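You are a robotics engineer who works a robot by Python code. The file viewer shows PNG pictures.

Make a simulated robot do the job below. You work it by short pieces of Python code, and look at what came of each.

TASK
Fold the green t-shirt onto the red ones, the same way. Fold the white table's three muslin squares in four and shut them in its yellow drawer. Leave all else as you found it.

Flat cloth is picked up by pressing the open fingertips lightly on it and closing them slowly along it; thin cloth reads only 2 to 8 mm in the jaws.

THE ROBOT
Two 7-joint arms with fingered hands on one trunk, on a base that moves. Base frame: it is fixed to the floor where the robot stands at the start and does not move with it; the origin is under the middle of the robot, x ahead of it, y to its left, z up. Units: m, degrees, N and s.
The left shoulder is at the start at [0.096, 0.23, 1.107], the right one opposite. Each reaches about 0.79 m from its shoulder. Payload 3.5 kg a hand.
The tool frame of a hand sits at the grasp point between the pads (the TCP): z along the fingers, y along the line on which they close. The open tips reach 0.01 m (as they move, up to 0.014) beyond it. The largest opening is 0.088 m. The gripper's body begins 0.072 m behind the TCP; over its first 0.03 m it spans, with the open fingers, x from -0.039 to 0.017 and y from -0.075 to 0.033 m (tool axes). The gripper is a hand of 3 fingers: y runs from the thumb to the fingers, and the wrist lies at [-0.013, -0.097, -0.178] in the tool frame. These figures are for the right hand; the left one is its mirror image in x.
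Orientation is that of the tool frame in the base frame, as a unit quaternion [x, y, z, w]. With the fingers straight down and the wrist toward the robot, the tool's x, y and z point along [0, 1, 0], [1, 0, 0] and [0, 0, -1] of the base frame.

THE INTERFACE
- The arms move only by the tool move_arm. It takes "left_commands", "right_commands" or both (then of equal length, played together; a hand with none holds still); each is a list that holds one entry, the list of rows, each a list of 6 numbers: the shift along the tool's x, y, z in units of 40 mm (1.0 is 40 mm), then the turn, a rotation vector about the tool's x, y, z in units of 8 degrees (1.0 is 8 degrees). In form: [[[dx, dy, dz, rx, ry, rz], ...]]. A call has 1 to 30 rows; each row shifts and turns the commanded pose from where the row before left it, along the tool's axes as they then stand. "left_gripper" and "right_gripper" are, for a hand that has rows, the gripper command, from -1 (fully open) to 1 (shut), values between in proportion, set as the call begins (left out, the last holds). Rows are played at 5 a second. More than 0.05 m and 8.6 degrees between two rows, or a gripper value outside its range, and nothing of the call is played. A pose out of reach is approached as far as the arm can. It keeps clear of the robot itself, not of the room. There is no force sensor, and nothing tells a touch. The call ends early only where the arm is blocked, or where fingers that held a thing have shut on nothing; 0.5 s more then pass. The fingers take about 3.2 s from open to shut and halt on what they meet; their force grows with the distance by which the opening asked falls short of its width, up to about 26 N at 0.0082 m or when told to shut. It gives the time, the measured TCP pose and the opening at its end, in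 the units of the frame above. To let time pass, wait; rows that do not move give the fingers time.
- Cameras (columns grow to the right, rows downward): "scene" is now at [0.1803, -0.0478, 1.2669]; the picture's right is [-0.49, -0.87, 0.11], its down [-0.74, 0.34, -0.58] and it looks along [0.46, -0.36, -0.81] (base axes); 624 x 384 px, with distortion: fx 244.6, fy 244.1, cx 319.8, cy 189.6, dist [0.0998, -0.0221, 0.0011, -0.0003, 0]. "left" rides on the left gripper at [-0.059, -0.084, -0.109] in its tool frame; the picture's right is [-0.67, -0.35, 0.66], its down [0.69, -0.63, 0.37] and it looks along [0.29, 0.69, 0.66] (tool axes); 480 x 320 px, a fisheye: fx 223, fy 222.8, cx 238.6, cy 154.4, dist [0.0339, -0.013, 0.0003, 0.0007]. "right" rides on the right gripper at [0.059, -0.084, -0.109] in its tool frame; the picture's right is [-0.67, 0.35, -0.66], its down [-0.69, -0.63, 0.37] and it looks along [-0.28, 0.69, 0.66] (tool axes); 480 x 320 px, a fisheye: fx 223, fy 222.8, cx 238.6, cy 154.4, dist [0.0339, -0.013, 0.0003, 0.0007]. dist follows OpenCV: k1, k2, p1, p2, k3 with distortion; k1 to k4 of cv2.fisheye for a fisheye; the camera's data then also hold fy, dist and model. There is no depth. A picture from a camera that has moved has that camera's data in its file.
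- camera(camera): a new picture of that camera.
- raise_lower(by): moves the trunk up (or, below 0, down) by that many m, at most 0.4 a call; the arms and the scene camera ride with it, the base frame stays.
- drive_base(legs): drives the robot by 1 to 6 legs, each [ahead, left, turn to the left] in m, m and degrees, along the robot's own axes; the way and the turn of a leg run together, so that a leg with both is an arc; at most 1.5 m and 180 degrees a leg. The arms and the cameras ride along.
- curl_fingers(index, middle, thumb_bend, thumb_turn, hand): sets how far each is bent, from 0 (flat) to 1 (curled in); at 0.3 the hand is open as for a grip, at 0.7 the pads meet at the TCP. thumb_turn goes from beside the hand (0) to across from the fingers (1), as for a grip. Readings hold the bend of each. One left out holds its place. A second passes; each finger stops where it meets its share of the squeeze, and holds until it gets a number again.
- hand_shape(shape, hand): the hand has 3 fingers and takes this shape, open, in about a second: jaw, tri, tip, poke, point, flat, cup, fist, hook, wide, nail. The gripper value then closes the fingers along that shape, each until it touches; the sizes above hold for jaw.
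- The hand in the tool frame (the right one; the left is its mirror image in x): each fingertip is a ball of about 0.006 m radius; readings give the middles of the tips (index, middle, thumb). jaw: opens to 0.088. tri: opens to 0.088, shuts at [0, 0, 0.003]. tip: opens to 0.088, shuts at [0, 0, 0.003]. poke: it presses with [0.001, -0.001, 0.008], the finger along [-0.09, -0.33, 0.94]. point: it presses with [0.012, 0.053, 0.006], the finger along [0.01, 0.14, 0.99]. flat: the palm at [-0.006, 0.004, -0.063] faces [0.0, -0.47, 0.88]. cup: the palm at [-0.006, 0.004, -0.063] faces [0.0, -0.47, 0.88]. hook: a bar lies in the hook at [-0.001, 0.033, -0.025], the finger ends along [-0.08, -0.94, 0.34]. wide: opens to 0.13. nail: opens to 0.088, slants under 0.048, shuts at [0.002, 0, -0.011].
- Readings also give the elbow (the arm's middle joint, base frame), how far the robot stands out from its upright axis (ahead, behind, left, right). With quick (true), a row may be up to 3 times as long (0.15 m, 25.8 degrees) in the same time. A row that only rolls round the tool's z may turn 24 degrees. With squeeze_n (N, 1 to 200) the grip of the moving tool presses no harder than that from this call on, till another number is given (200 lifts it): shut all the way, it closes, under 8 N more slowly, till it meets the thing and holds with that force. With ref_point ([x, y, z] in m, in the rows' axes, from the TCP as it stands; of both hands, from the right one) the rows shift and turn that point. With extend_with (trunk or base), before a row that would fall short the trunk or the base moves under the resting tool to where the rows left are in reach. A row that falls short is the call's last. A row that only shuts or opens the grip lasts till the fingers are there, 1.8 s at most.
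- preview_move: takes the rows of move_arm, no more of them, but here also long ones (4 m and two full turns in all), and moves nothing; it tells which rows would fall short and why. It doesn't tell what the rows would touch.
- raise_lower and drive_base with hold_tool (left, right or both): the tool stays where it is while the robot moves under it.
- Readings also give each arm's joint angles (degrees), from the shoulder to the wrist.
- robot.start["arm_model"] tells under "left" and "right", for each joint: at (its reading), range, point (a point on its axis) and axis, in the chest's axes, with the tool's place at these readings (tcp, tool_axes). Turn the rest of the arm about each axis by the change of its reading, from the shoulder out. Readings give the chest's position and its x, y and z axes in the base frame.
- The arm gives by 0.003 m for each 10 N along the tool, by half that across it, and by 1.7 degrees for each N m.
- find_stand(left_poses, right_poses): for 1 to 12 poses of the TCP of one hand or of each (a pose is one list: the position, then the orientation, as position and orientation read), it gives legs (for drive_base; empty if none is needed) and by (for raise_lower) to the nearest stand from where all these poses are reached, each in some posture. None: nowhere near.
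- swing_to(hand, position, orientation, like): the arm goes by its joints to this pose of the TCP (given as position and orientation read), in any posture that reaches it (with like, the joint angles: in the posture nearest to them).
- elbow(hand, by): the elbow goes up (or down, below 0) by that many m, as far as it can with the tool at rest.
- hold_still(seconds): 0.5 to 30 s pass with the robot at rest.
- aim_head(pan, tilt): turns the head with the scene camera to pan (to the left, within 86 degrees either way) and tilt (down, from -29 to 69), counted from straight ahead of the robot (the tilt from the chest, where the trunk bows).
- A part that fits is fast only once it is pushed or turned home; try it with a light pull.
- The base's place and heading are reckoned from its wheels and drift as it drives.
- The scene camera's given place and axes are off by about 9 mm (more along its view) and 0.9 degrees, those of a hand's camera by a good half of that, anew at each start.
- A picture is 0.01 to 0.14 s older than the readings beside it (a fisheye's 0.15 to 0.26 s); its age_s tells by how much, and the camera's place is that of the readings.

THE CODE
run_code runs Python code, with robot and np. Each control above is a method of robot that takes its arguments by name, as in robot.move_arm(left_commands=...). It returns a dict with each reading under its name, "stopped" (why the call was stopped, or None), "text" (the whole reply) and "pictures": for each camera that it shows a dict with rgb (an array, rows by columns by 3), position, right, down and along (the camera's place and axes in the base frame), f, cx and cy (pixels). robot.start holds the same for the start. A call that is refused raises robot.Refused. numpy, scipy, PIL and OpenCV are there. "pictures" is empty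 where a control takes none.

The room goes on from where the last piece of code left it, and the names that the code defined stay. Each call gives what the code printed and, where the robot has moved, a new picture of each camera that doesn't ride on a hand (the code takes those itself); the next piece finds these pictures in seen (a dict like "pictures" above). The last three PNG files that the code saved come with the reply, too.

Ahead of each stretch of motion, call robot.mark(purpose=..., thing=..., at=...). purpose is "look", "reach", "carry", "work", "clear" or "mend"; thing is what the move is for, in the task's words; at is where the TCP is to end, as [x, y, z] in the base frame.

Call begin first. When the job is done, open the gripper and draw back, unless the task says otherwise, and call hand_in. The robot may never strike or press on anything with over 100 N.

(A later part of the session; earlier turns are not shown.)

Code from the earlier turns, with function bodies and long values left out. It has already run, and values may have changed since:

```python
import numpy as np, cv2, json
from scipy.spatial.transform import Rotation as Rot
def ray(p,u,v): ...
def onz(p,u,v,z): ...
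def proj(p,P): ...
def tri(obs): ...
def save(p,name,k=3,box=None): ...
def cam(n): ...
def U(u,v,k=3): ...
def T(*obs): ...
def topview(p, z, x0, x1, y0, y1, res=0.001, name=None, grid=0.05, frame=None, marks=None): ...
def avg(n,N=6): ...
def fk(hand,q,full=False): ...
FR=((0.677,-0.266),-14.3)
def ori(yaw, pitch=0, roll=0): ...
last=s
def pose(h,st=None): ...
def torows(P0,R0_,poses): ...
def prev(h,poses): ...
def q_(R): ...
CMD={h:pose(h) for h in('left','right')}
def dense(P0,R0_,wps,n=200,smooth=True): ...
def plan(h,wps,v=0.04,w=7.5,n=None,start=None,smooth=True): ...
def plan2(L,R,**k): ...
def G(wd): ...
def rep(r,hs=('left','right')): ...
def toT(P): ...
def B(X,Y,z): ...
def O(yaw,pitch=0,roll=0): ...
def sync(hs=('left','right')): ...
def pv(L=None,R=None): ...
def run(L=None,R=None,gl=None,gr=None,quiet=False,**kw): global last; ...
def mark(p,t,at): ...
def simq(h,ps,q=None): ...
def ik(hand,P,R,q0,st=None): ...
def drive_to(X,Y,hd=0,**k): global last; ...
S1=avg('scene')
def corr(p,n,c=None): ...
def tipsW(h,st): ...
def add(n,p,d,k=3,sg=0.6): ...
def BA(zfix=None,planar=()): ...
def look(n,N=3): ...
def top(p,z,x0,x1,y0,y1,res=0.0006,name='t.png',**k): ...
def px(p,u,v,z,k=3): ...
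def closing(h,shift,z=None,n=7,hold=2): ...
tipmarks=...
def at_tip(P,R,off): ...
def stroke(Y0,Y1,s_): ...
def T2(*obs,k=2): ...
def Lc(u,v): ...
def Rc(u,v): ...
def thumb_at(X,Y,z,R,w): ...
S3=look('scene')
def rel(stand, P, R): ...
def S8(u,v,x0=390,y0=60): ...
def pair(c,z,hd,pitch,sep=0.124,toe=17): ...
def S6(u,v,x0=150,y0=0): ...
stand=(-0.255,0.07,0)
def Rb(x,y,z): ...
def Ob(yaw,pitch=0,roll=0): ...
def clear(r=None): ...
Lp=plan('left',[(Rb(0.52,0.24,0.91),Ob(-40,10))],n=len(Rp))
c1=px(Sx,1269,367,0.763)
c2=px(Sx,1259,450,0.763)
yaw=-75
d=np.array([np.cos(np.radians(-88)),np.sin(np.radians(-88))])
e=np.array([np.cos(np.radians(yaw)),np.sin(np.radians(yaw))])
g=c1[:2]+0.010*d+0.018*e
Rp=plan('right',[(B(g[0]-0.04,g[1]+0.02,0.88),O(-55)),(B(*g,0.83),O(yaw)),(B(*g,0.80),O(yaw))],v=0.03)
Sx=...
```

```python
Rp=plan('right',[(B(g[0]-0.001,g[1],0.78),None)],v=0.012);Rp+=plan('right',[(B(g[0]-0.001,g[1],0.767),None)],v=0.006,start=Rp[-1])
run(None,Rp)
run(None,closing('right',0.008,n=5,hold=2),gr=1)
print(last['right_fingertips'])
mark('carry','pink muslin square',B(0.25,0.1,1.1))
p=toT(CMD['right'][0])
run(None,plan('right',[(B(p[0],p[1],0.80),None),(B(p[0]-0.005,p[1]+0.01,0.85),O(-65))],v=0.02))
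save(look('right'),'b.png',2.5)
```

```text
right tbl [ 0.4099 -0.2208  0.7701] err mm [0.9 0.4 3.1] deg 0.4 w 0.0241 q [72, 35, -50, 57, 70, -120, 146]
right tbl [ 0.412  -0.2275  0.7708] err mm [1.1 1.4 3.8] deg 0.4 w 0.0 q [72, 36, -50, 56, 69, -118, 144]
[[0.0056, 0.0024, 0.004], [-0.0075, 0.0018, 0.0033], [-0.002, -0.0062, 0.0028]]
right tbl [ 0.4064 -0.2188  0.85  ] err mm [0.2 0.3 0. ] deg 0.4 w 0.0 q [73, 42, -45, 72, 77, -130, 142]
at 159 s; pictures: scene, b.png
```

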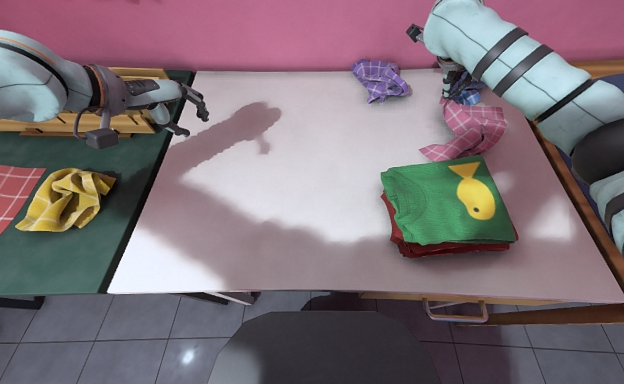

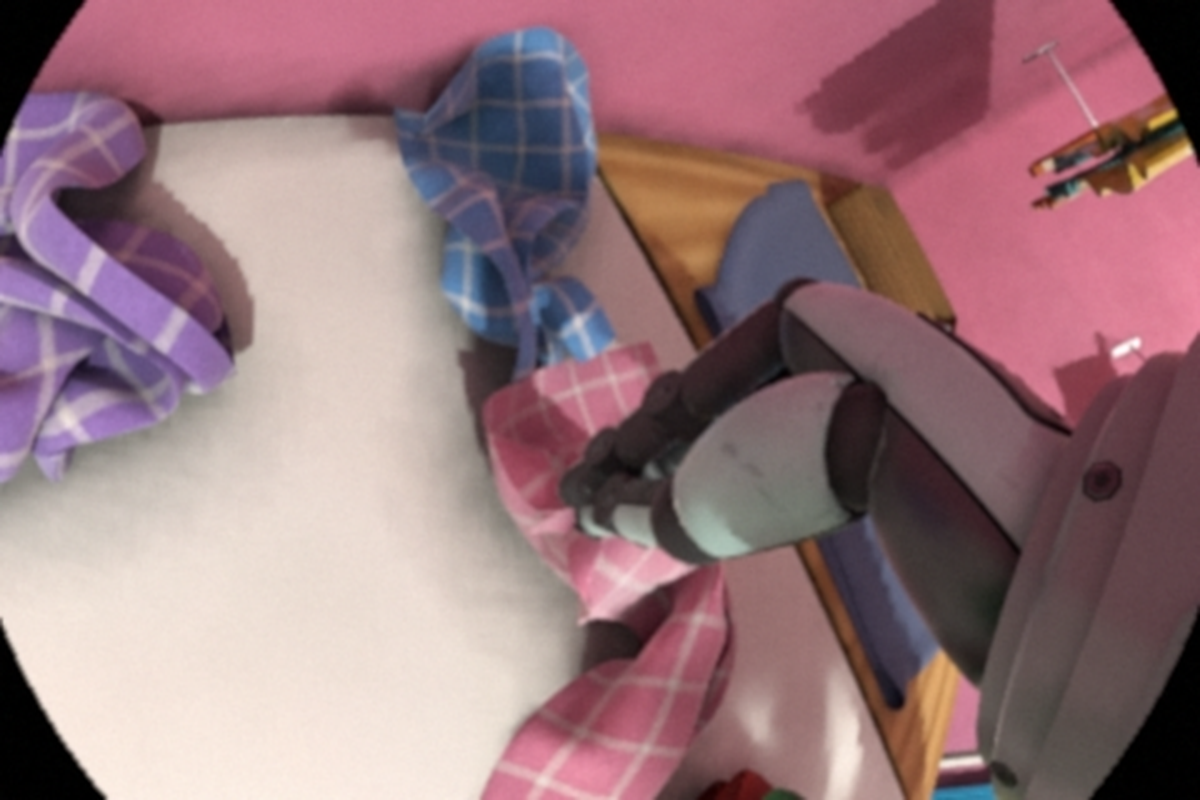

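```python
Rw=[(B(0.385,-0.17,0.98),O(-35,10)),(B(0.36,-0.04,1.09),O(15,25)),(B(0.29,0.07,1.15),O(55,40))]
Rp=plan('right',Rw,v=0.035)
print(len(Rp))
if pv(None,Rp):
    run(None,Rp+[Rp[-1]]*3);clear()
    Rx=look('right');Sx=look('scene');Lx=look('left')
    save(Sx,'a.png',4,(180,0,480,220));save(Rx,'b.png',2.5);save(Lx,'c.png',2.5)
```

```text
17
every row is in reach
right tbl [0.2904 0.0695 1.1498] err mm [ 0.3 -0.6 -0.2] deg 0.2 w 0.0 q [77, 44, -22, 112, 84, -69, 38]
left elbow [-0.043  0.586  1.128] wrist [0.171 0.404 1.07 ]
right elbow [ 0.116 -0.291  1.033] wrist [ 0.19  -0.091  1.225]
at 165 s; pictures: scene, a.png, b.png, c.png
```

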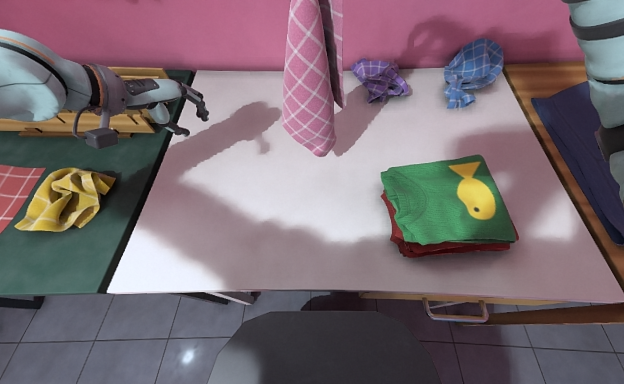

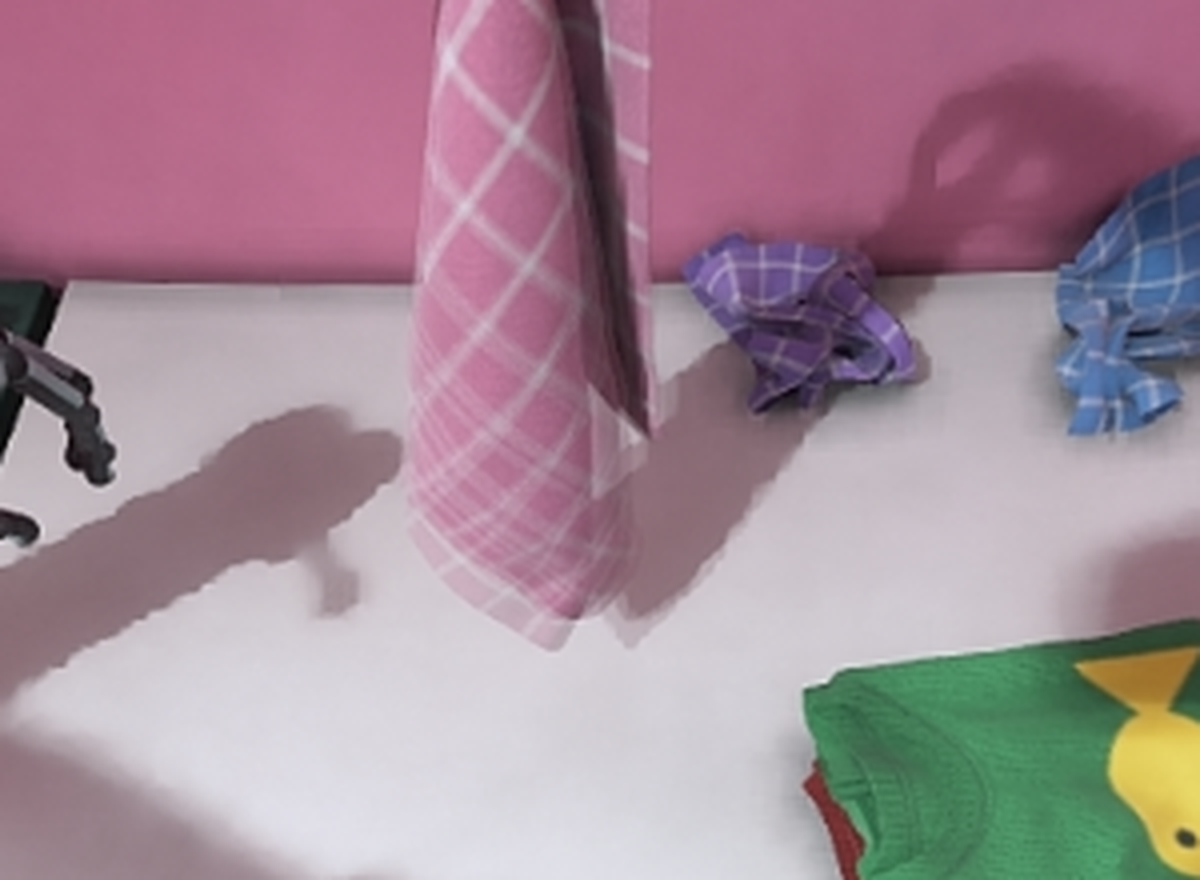

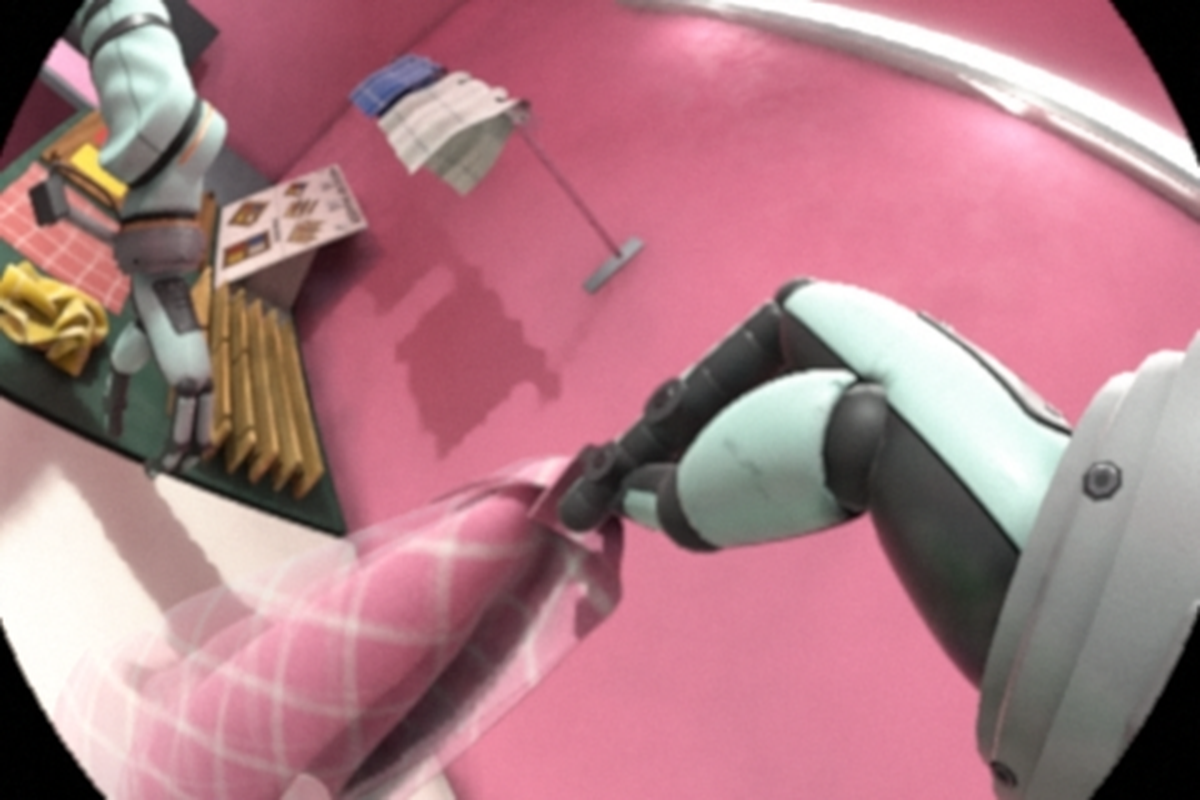

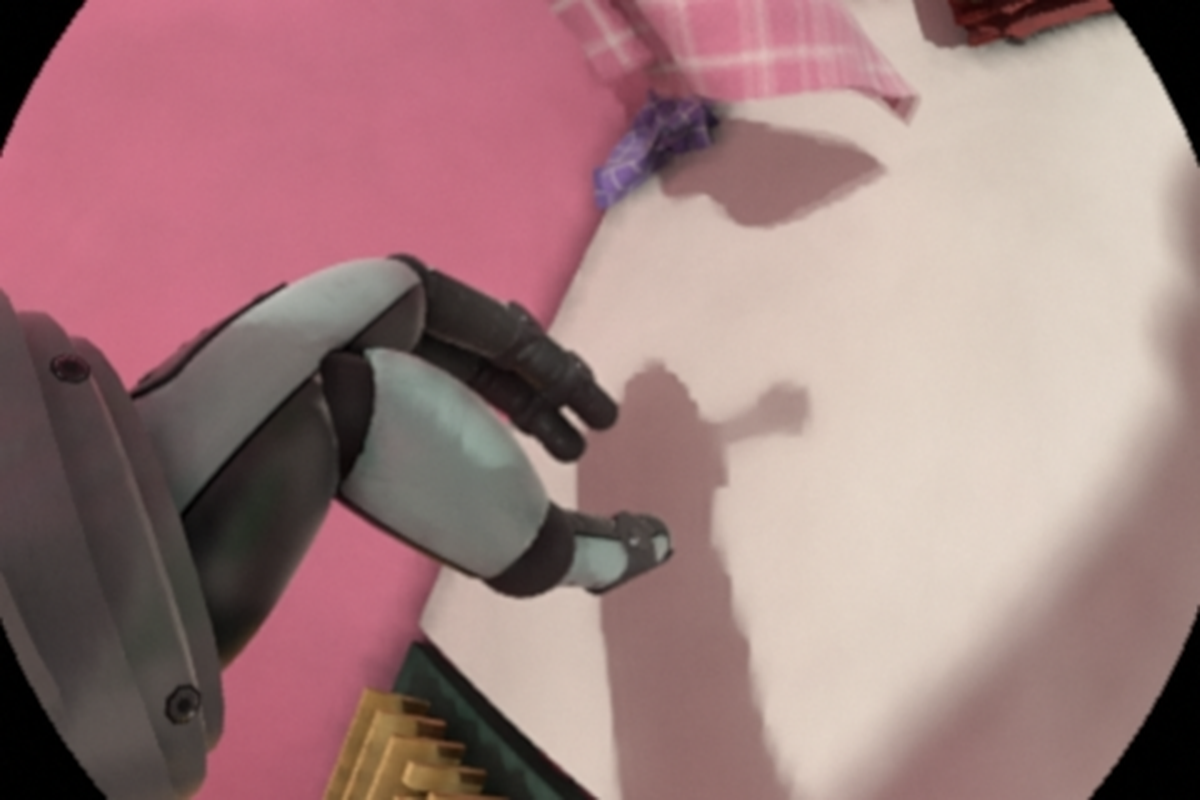

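```python
robot.hold_still(seconds=3)
Rx=look('right',2);Sx=look('scene',2);Lx=look('left',2)
save(Sx,'a.png',5,(220,0,420,180));save(Rx,'b.png',2.5);save(Lx,'c.png',5,(180,0,420,120))
```

```text
at 172 s; pictures: scene, a.png, b.png, c.png
```

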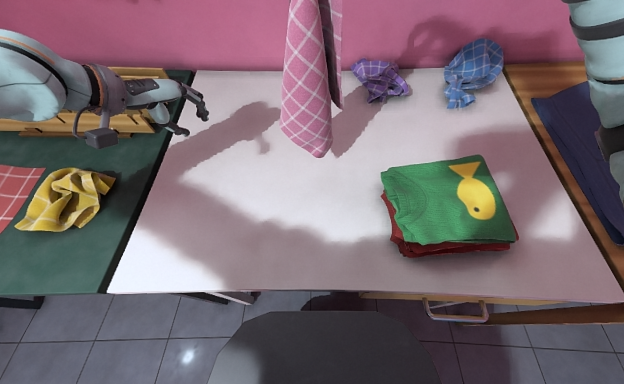

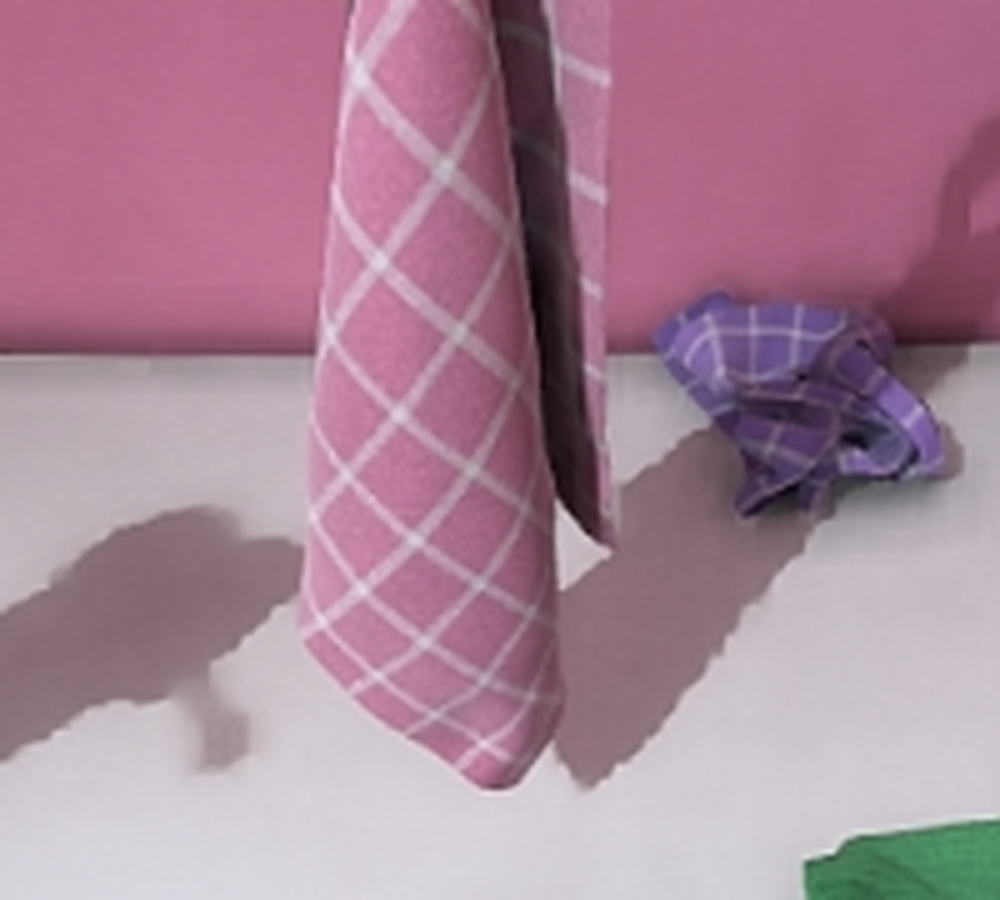

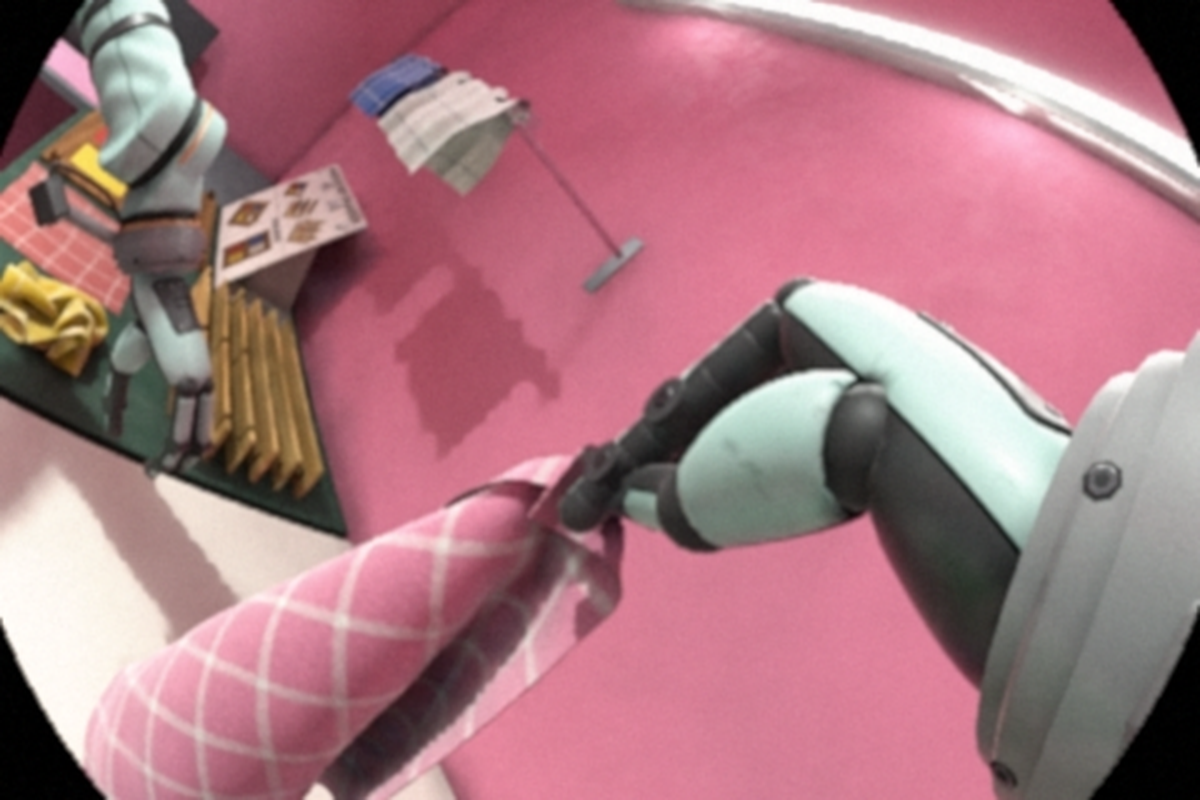

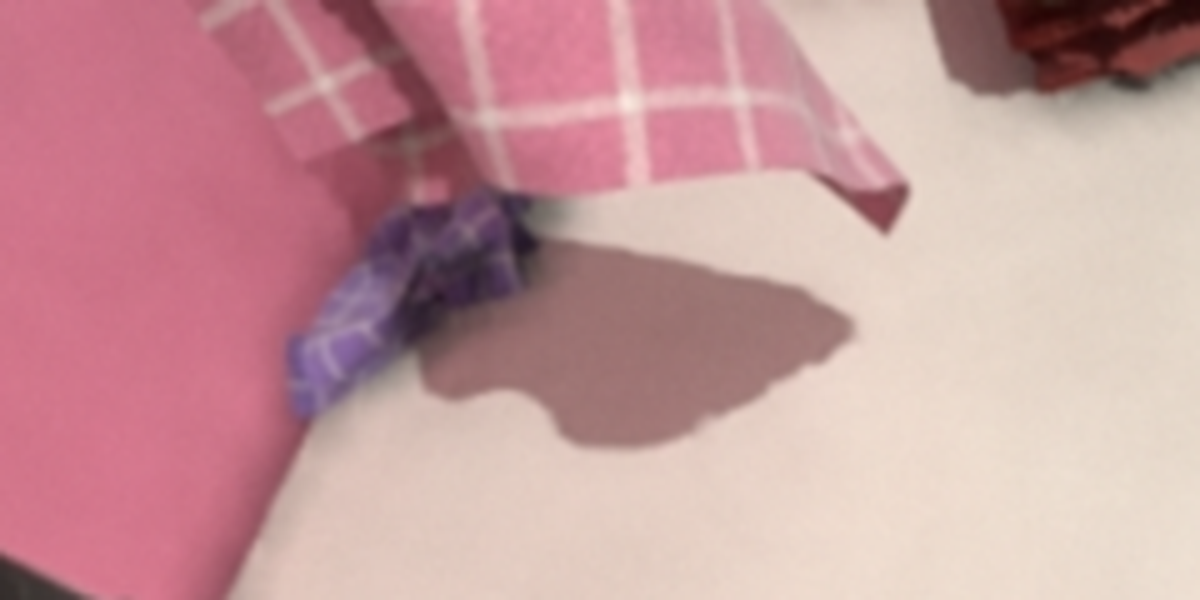

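```python
LA=Lx;SA=Sx
print('bottom',T2((Sx,320,158),(Lx,357.6,47),k=1))
o,d=ray(Lx,240,32);Pp=CMD['right'][0]
for t in np.arange(0.25,0.5,0.03): print(round(t,2),toT(o+t*d).round(3),round(np.linalg.norm(o+t*d-Pp),3))
def Rz(z,y):
    # tool axes from finger direction z and closing direction y, both in table axes
    Q=Rot.from_euler('z',FR[1],degrees=True).as_matrix()
    z=np.array(z,float);z/=np.linalg.norm(z);y=np.array(y,float);y-=z*(y@z);y/=np.linalg.norm(y)
    return Q@np.array([np.cross(y,z),y,z]).T
print(Rz((0,-1,0),(1,0,0)).round(2),O(0,0,-90).round(2))
Lp=plan('left',[(B(0.33,0.215,0.915),Rz((0,-1,-0.15),(1,0,0)))],v=0.03)
print(len(Lp));pv(Lp)
```

```text
bottom (array([0.2495, 0.0765, 0.8218]), array([0.0016, 0.0016]))
0.25 [0.318 0.158 0.947] 0.224
0.28 [0.338 0.137 0.94 ] 0.226
0.31 [0.358 0.116 0.933] 0.232
0.34 [0.378 0.095 0.927] 0.241
0.37 [0.399 0.074 0.92 ] 0.254
0.4 [0.419 0.053 0.914] 0.27
0.43 [0.439 0.032 0.907] 0.288
0.46 [0.459 0.01  0.9  ] 0.307
0.49 [ 0.48  -0.011  0.894] 0.329
[[ 0.    0.97 -0.25]
 [ 0.   -0.25 -0.97]
 [-1.    0.    0.  ]] [[ 0.    0.97 -0.25]
 [ 0.   -0.25 -0.97]
 [-1.    0.   -0.  ]]
12
every row is in reach
at 172 s; pictures: scene
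```

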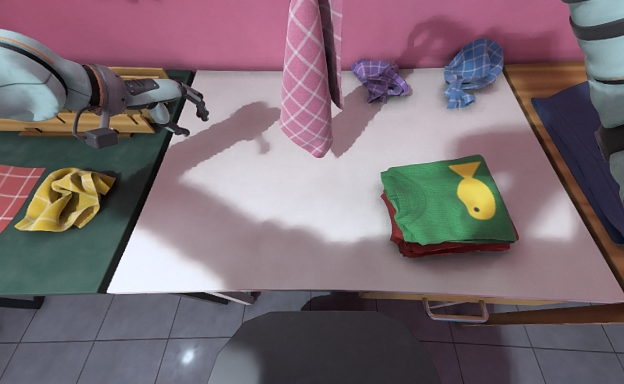

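```python
mark('reach','pink muslin square',B(0.34,0.12,0.945))
Lp=plan('left',[(B(0.335,0.225,0.93),Rz((0,-1,-0.15),(1,0,0)))],v=0.03)
run(Lp,gl=G(0.05));clear()
Lx=look('left',2);Sx=look('scene',2)
save(Lx,'c.png',3);save(Sx,'a.png',4,(150,0,420,180))
```

```text
left tbl [0.3357 0.2242 0.9296] err mm [ 0.5 -1.  -0.4] deg 0.2 w 0.0488 q [43, 61, -34, 97, 141, -23, 20]
left elbow [-0.014  0.543  0.956] wrist [0.237 0.403 0.945]
right elbow [ 0.116 -0.291  1.033] wrist [ 0.19  -0.091  1.225]
at 175 s; pictures: scene, c.png, a.png
```

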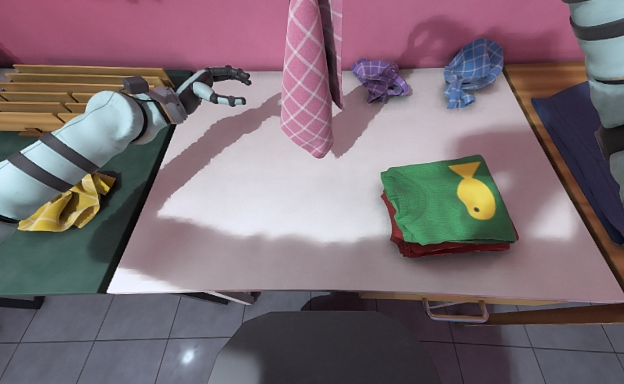

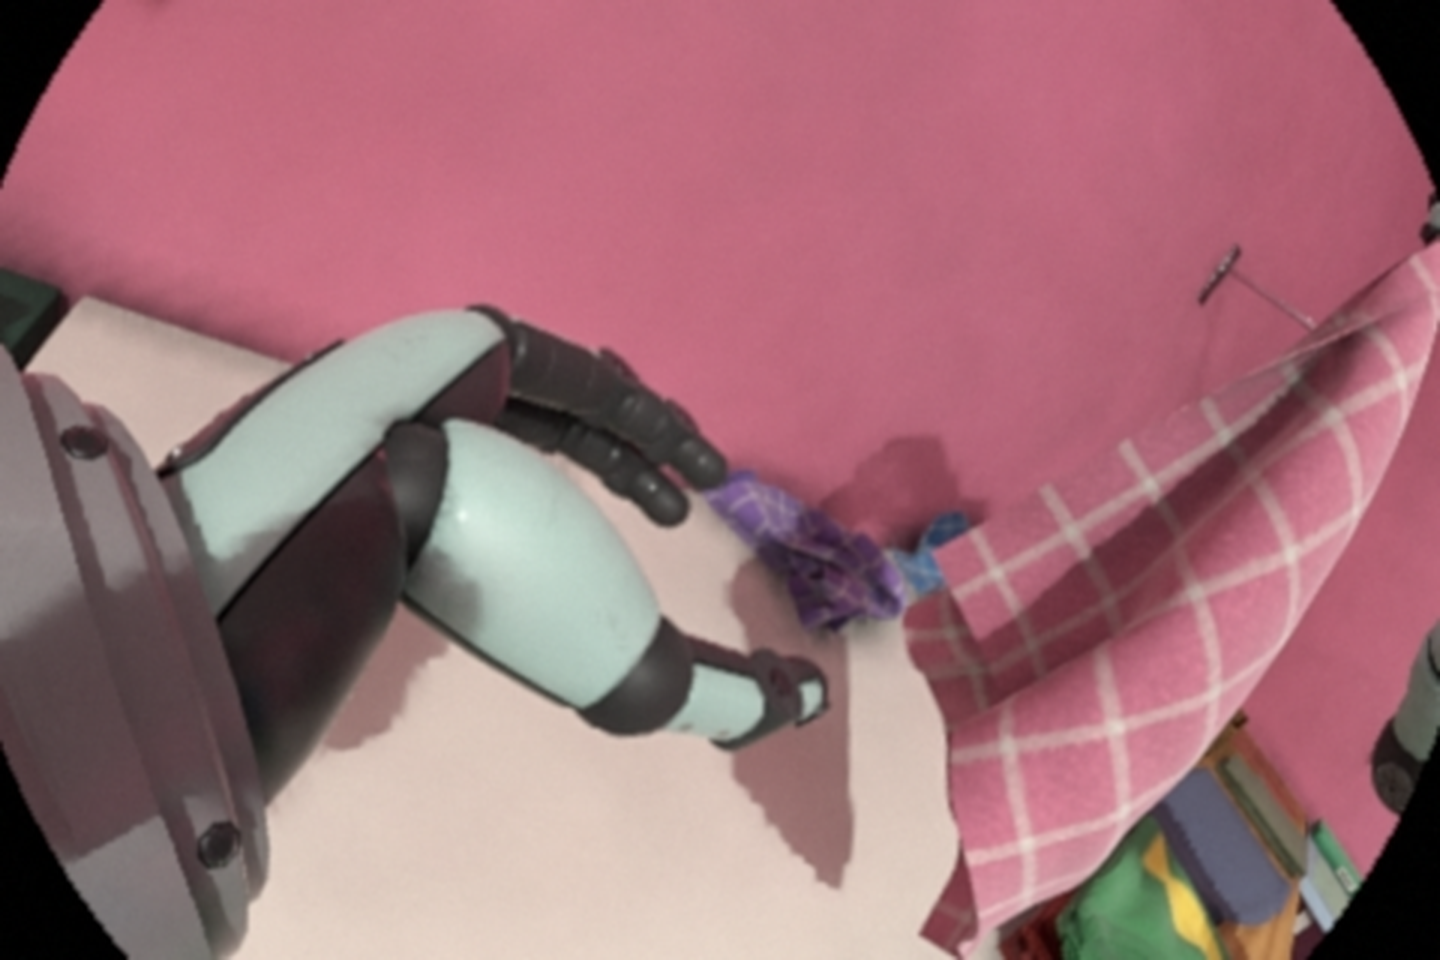

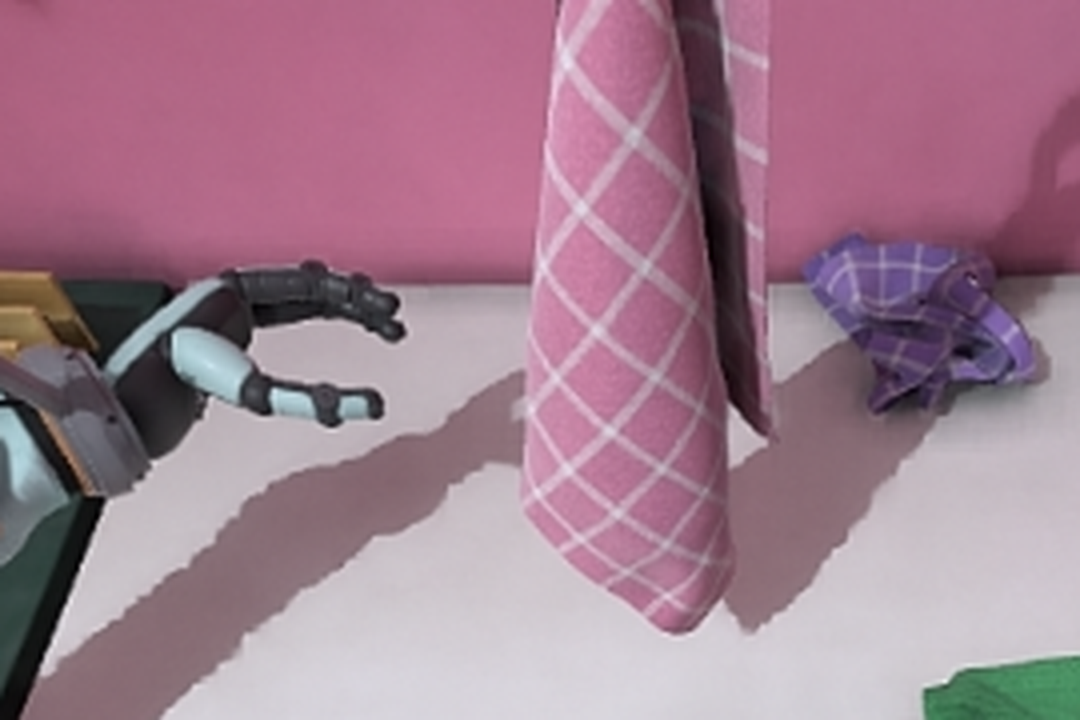

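```python
def A5(u,v,x0=180,y0=0): return ((x0+u/5)*3,(y0+v/5)*3)
for nm,a,b in[('corner',A5(300,160),(931,550)),('cross',A5(322,88),(998,575)),('bend',A5(408,120),(980,642)),('edge line1',A5(268,110),(972,530)),('low line1',A5(357,138),(958,598)),('edge line2',A5(203,22),(1043,487)),('bottom',A5(888,235),(921,936)),('cone cross',A5(490,120),(1010,745))]:
    print(nm,T2((LA,*a),(Lx,*b),k=3))
```

```text
corner (array([0.3729, 0.1008, 0.929 ]), array([0.0003, 0.0003]))
cross (array([0.3437, 0.1055, 0.9443]), array([0.0002, 0.0002]))
bend (array([0.3289, 0.1081, 0.9252]), array([0.0001, 0.0001]))
edge line1 (array([0.365, 0.103, 0.947]), array([0.0002, 0.0002]))
low line1 (array([0.3488, 0.1043, 0.927 ]), array([0.0001, 0.0001]))
edge line2 (array([0.3549, 0.1055, 0.9774]), array([0.0002, 0.0002]))
bottom (array([0.2533, 0.0708, 0.8194]), array([0.0003, 0.0003]))
cone cross (array([0.2872, 0.1403, 0.9265]), array([0.0002, 0.0002]))
at 175 s; pictures: none, as the robot has not moved
```

```python
def Lside(hd,dip=0.15):
    # fingers point along table heading hd (horizontal, dipping), thumb on the robot's side
    a=np.radians(hd);return Rz((np.cos(a),np.sin(a),-dip),(-np.sin(a),np.cos(a),0))
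def ease(h,wps,n):
    # smooth start and stop
    ps=plan(h,wps,n=120);return [ps[min(119,max(0,int(round(120*(0.5-0.5*np.cos(np.pi*i/n))))-1))] for i in range(1,n+1)]
Rp=ease('right',[(B(0.29,0.07,1.15),O(115,35))],14)
Lp=ease('left',[(B(0.345,0.225,0.925),Lside(-125,0))],14)
if pv(Lp,Rp):
    run(Lp+[Lp[-1]]*6,Rp+[Rp[-1]]*6);clear()
    Lx=look('left',1);Sx=look('scene',1);Rx=look('right',1)
    save(Lx,'c.png',3);save(Sx,'a.png',4,(150,0,420,180))
```

```text
every row is in reach
left tbl [0.3455 0.2252 0.9246] err mm [ 0.5  0.1 -0.4] deg 0.2 w 0.0488 q [60, 33, -14, 45, 160, -104, 33]
right tbl [0.2903 0.0697 1.1497] err mm [ 0.2 -0.4 -0.3] deg 0.5 w 0.0 q [94, 26, -17, 53, 161, -121, -13]
left elbow [0.08  0.42  0.934] wrist [0.366 0.428 0.914]
right elbow [ 0.151 -0.183  1.089] wrist [ 0.375 -0.088  1.242]
at 180 s; pictures: scene, c.png, a.png
```

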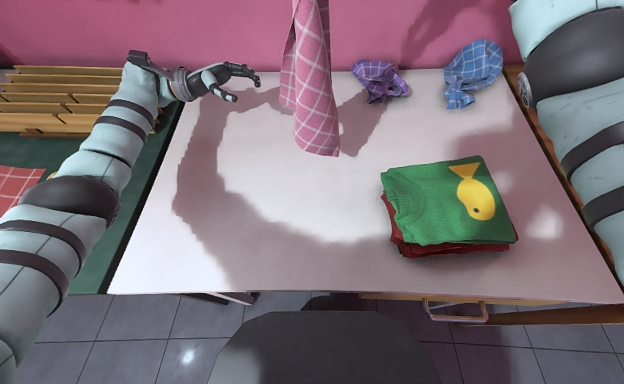

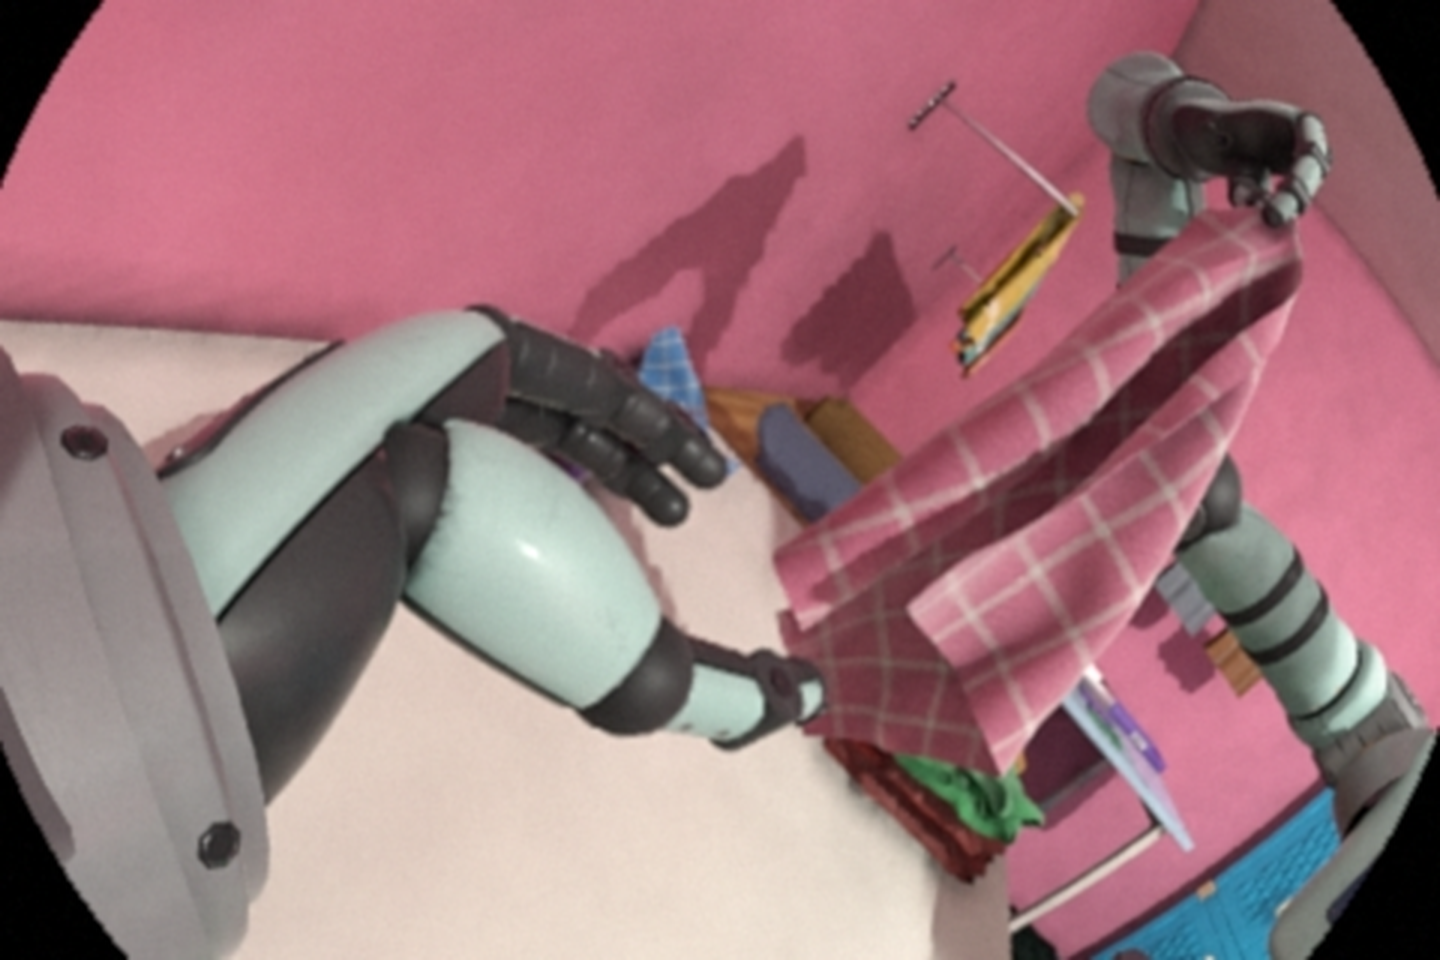

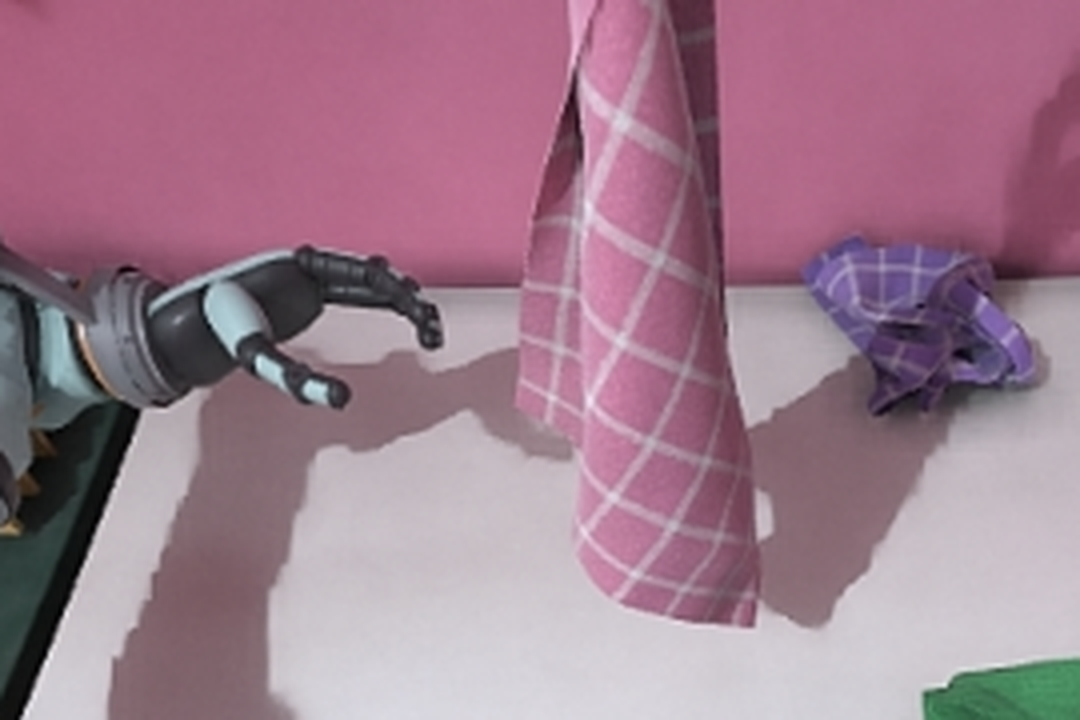

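```python
Lx=look('left',1);Sx=look('scene',1)
save(Lx,'c.png',8,(240,130,400,280));save(Sx,'a.png',10,(250,50,350,130))
def cS(u,v,box,k): return ((box[0]+u/k)*3,(box[1]+v/k)*3)
bs=(150,0)
for nm,a,b in[('corner',cS(515,402,bs,4),(907,605)),('cross',cS(555,400,bs,4),(967,610)),('edge1',cS(517,378,bs,4),(947,577)),('edge2',cS(519,335,bs,4),(1015,537)),('low1',cS(548,424,bs,4),(938,643))]:
    print(nm,T2((Sx,*a),(Lx,*b),k=3))
# rack corner
print('rack',T2((corr(S1,'scene'),577,397),(S3,211*3,62*3),k=3),T2((corr(S1,'scene'),592,207),(S3,216*3,10*3),k=3))
```

```text
corner (array([0.304 , 0.154 , 0.9316]), array([0.0001, 0.0001]))
cross (array([0.2872, 0.1331, 0.9436]), array([0.003, 0.003]))
edge1 (array([0.3018, 0.1503, 0.9467]), array([0.0002, 0.0002]))
edge2 (array([0.2964, 0.1449, 0.972 ]), array([0.0013, 0.0013]))
low1 (array([0.2866, 0.1385, 0.9297]), array([0.0036, 0.0036]))
rack (array([0.3794, 0.5059, 0.7623]), array([0.0046, 0.0046])) (array([0.5439, 0.4972, 0.8241]), array([0.002, 0.002]))
at 180 s; pictures: c.png, a.png
```

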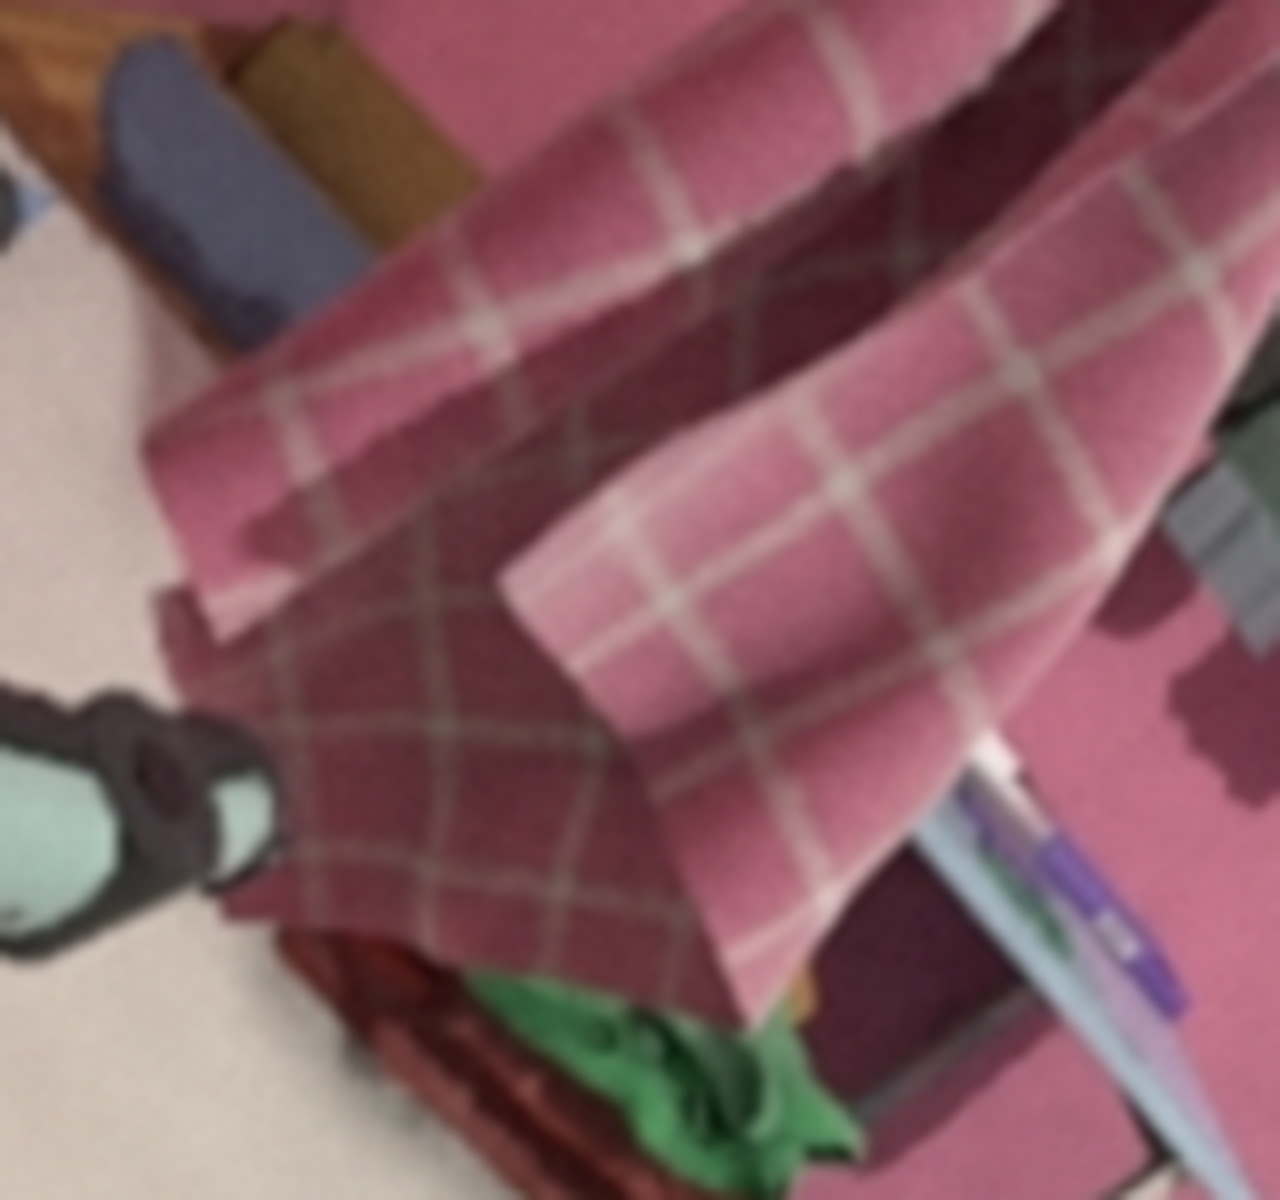

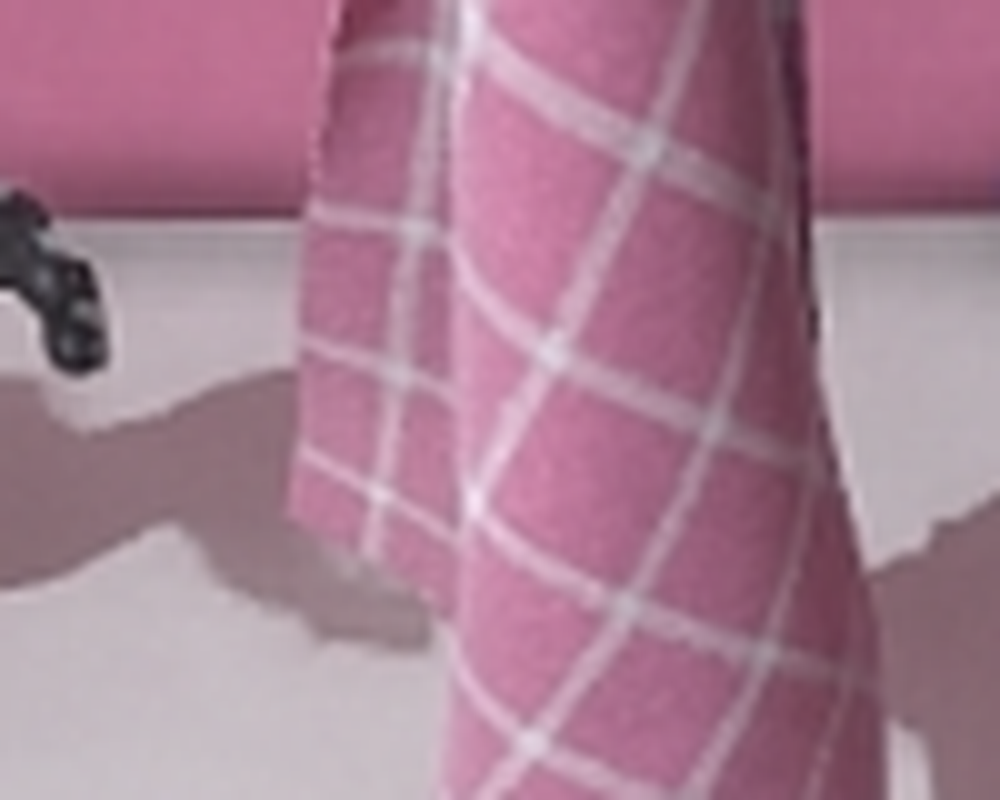

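```python
Lp=plan('left',[(B(0.312,0.175,0.944),Lside(-120,0)),(B(0.292,0.141,0.946),Lside(-120,0))],v=0.018)
if pv(Lp):
    run(Lp,gl=G(0.036))
    save(look('left',1),'a.png',2.5)
    run([Lp[-1]]*8,gl=1)
    print(last['left_fingertips'])
    Lx=look('left',1);save(Lx,'c.png',2.5)
```

```text
every row is in reach
left tbl [0.2931 0.1408 0.945 ] err mm [ 1.  -0.5 -1. ] deg 0.0 w 0.0363 q [45, 27, -8, 82, 136, -80, 43]
left tbl [0.293  0.1407 0.945 ] err mm [ 0.9 -0.5 -1. ] deg 0.0 w 0.0 q [45, 27, -8, 82, 136, -80, 43]
[[-0.0057, 0.004, 0.004], [0.0087, -0.004, 0.0024], [-0.001, -0.0023, 0.0038]]
at 187 s; pictures: scene, a.png, c.png
```

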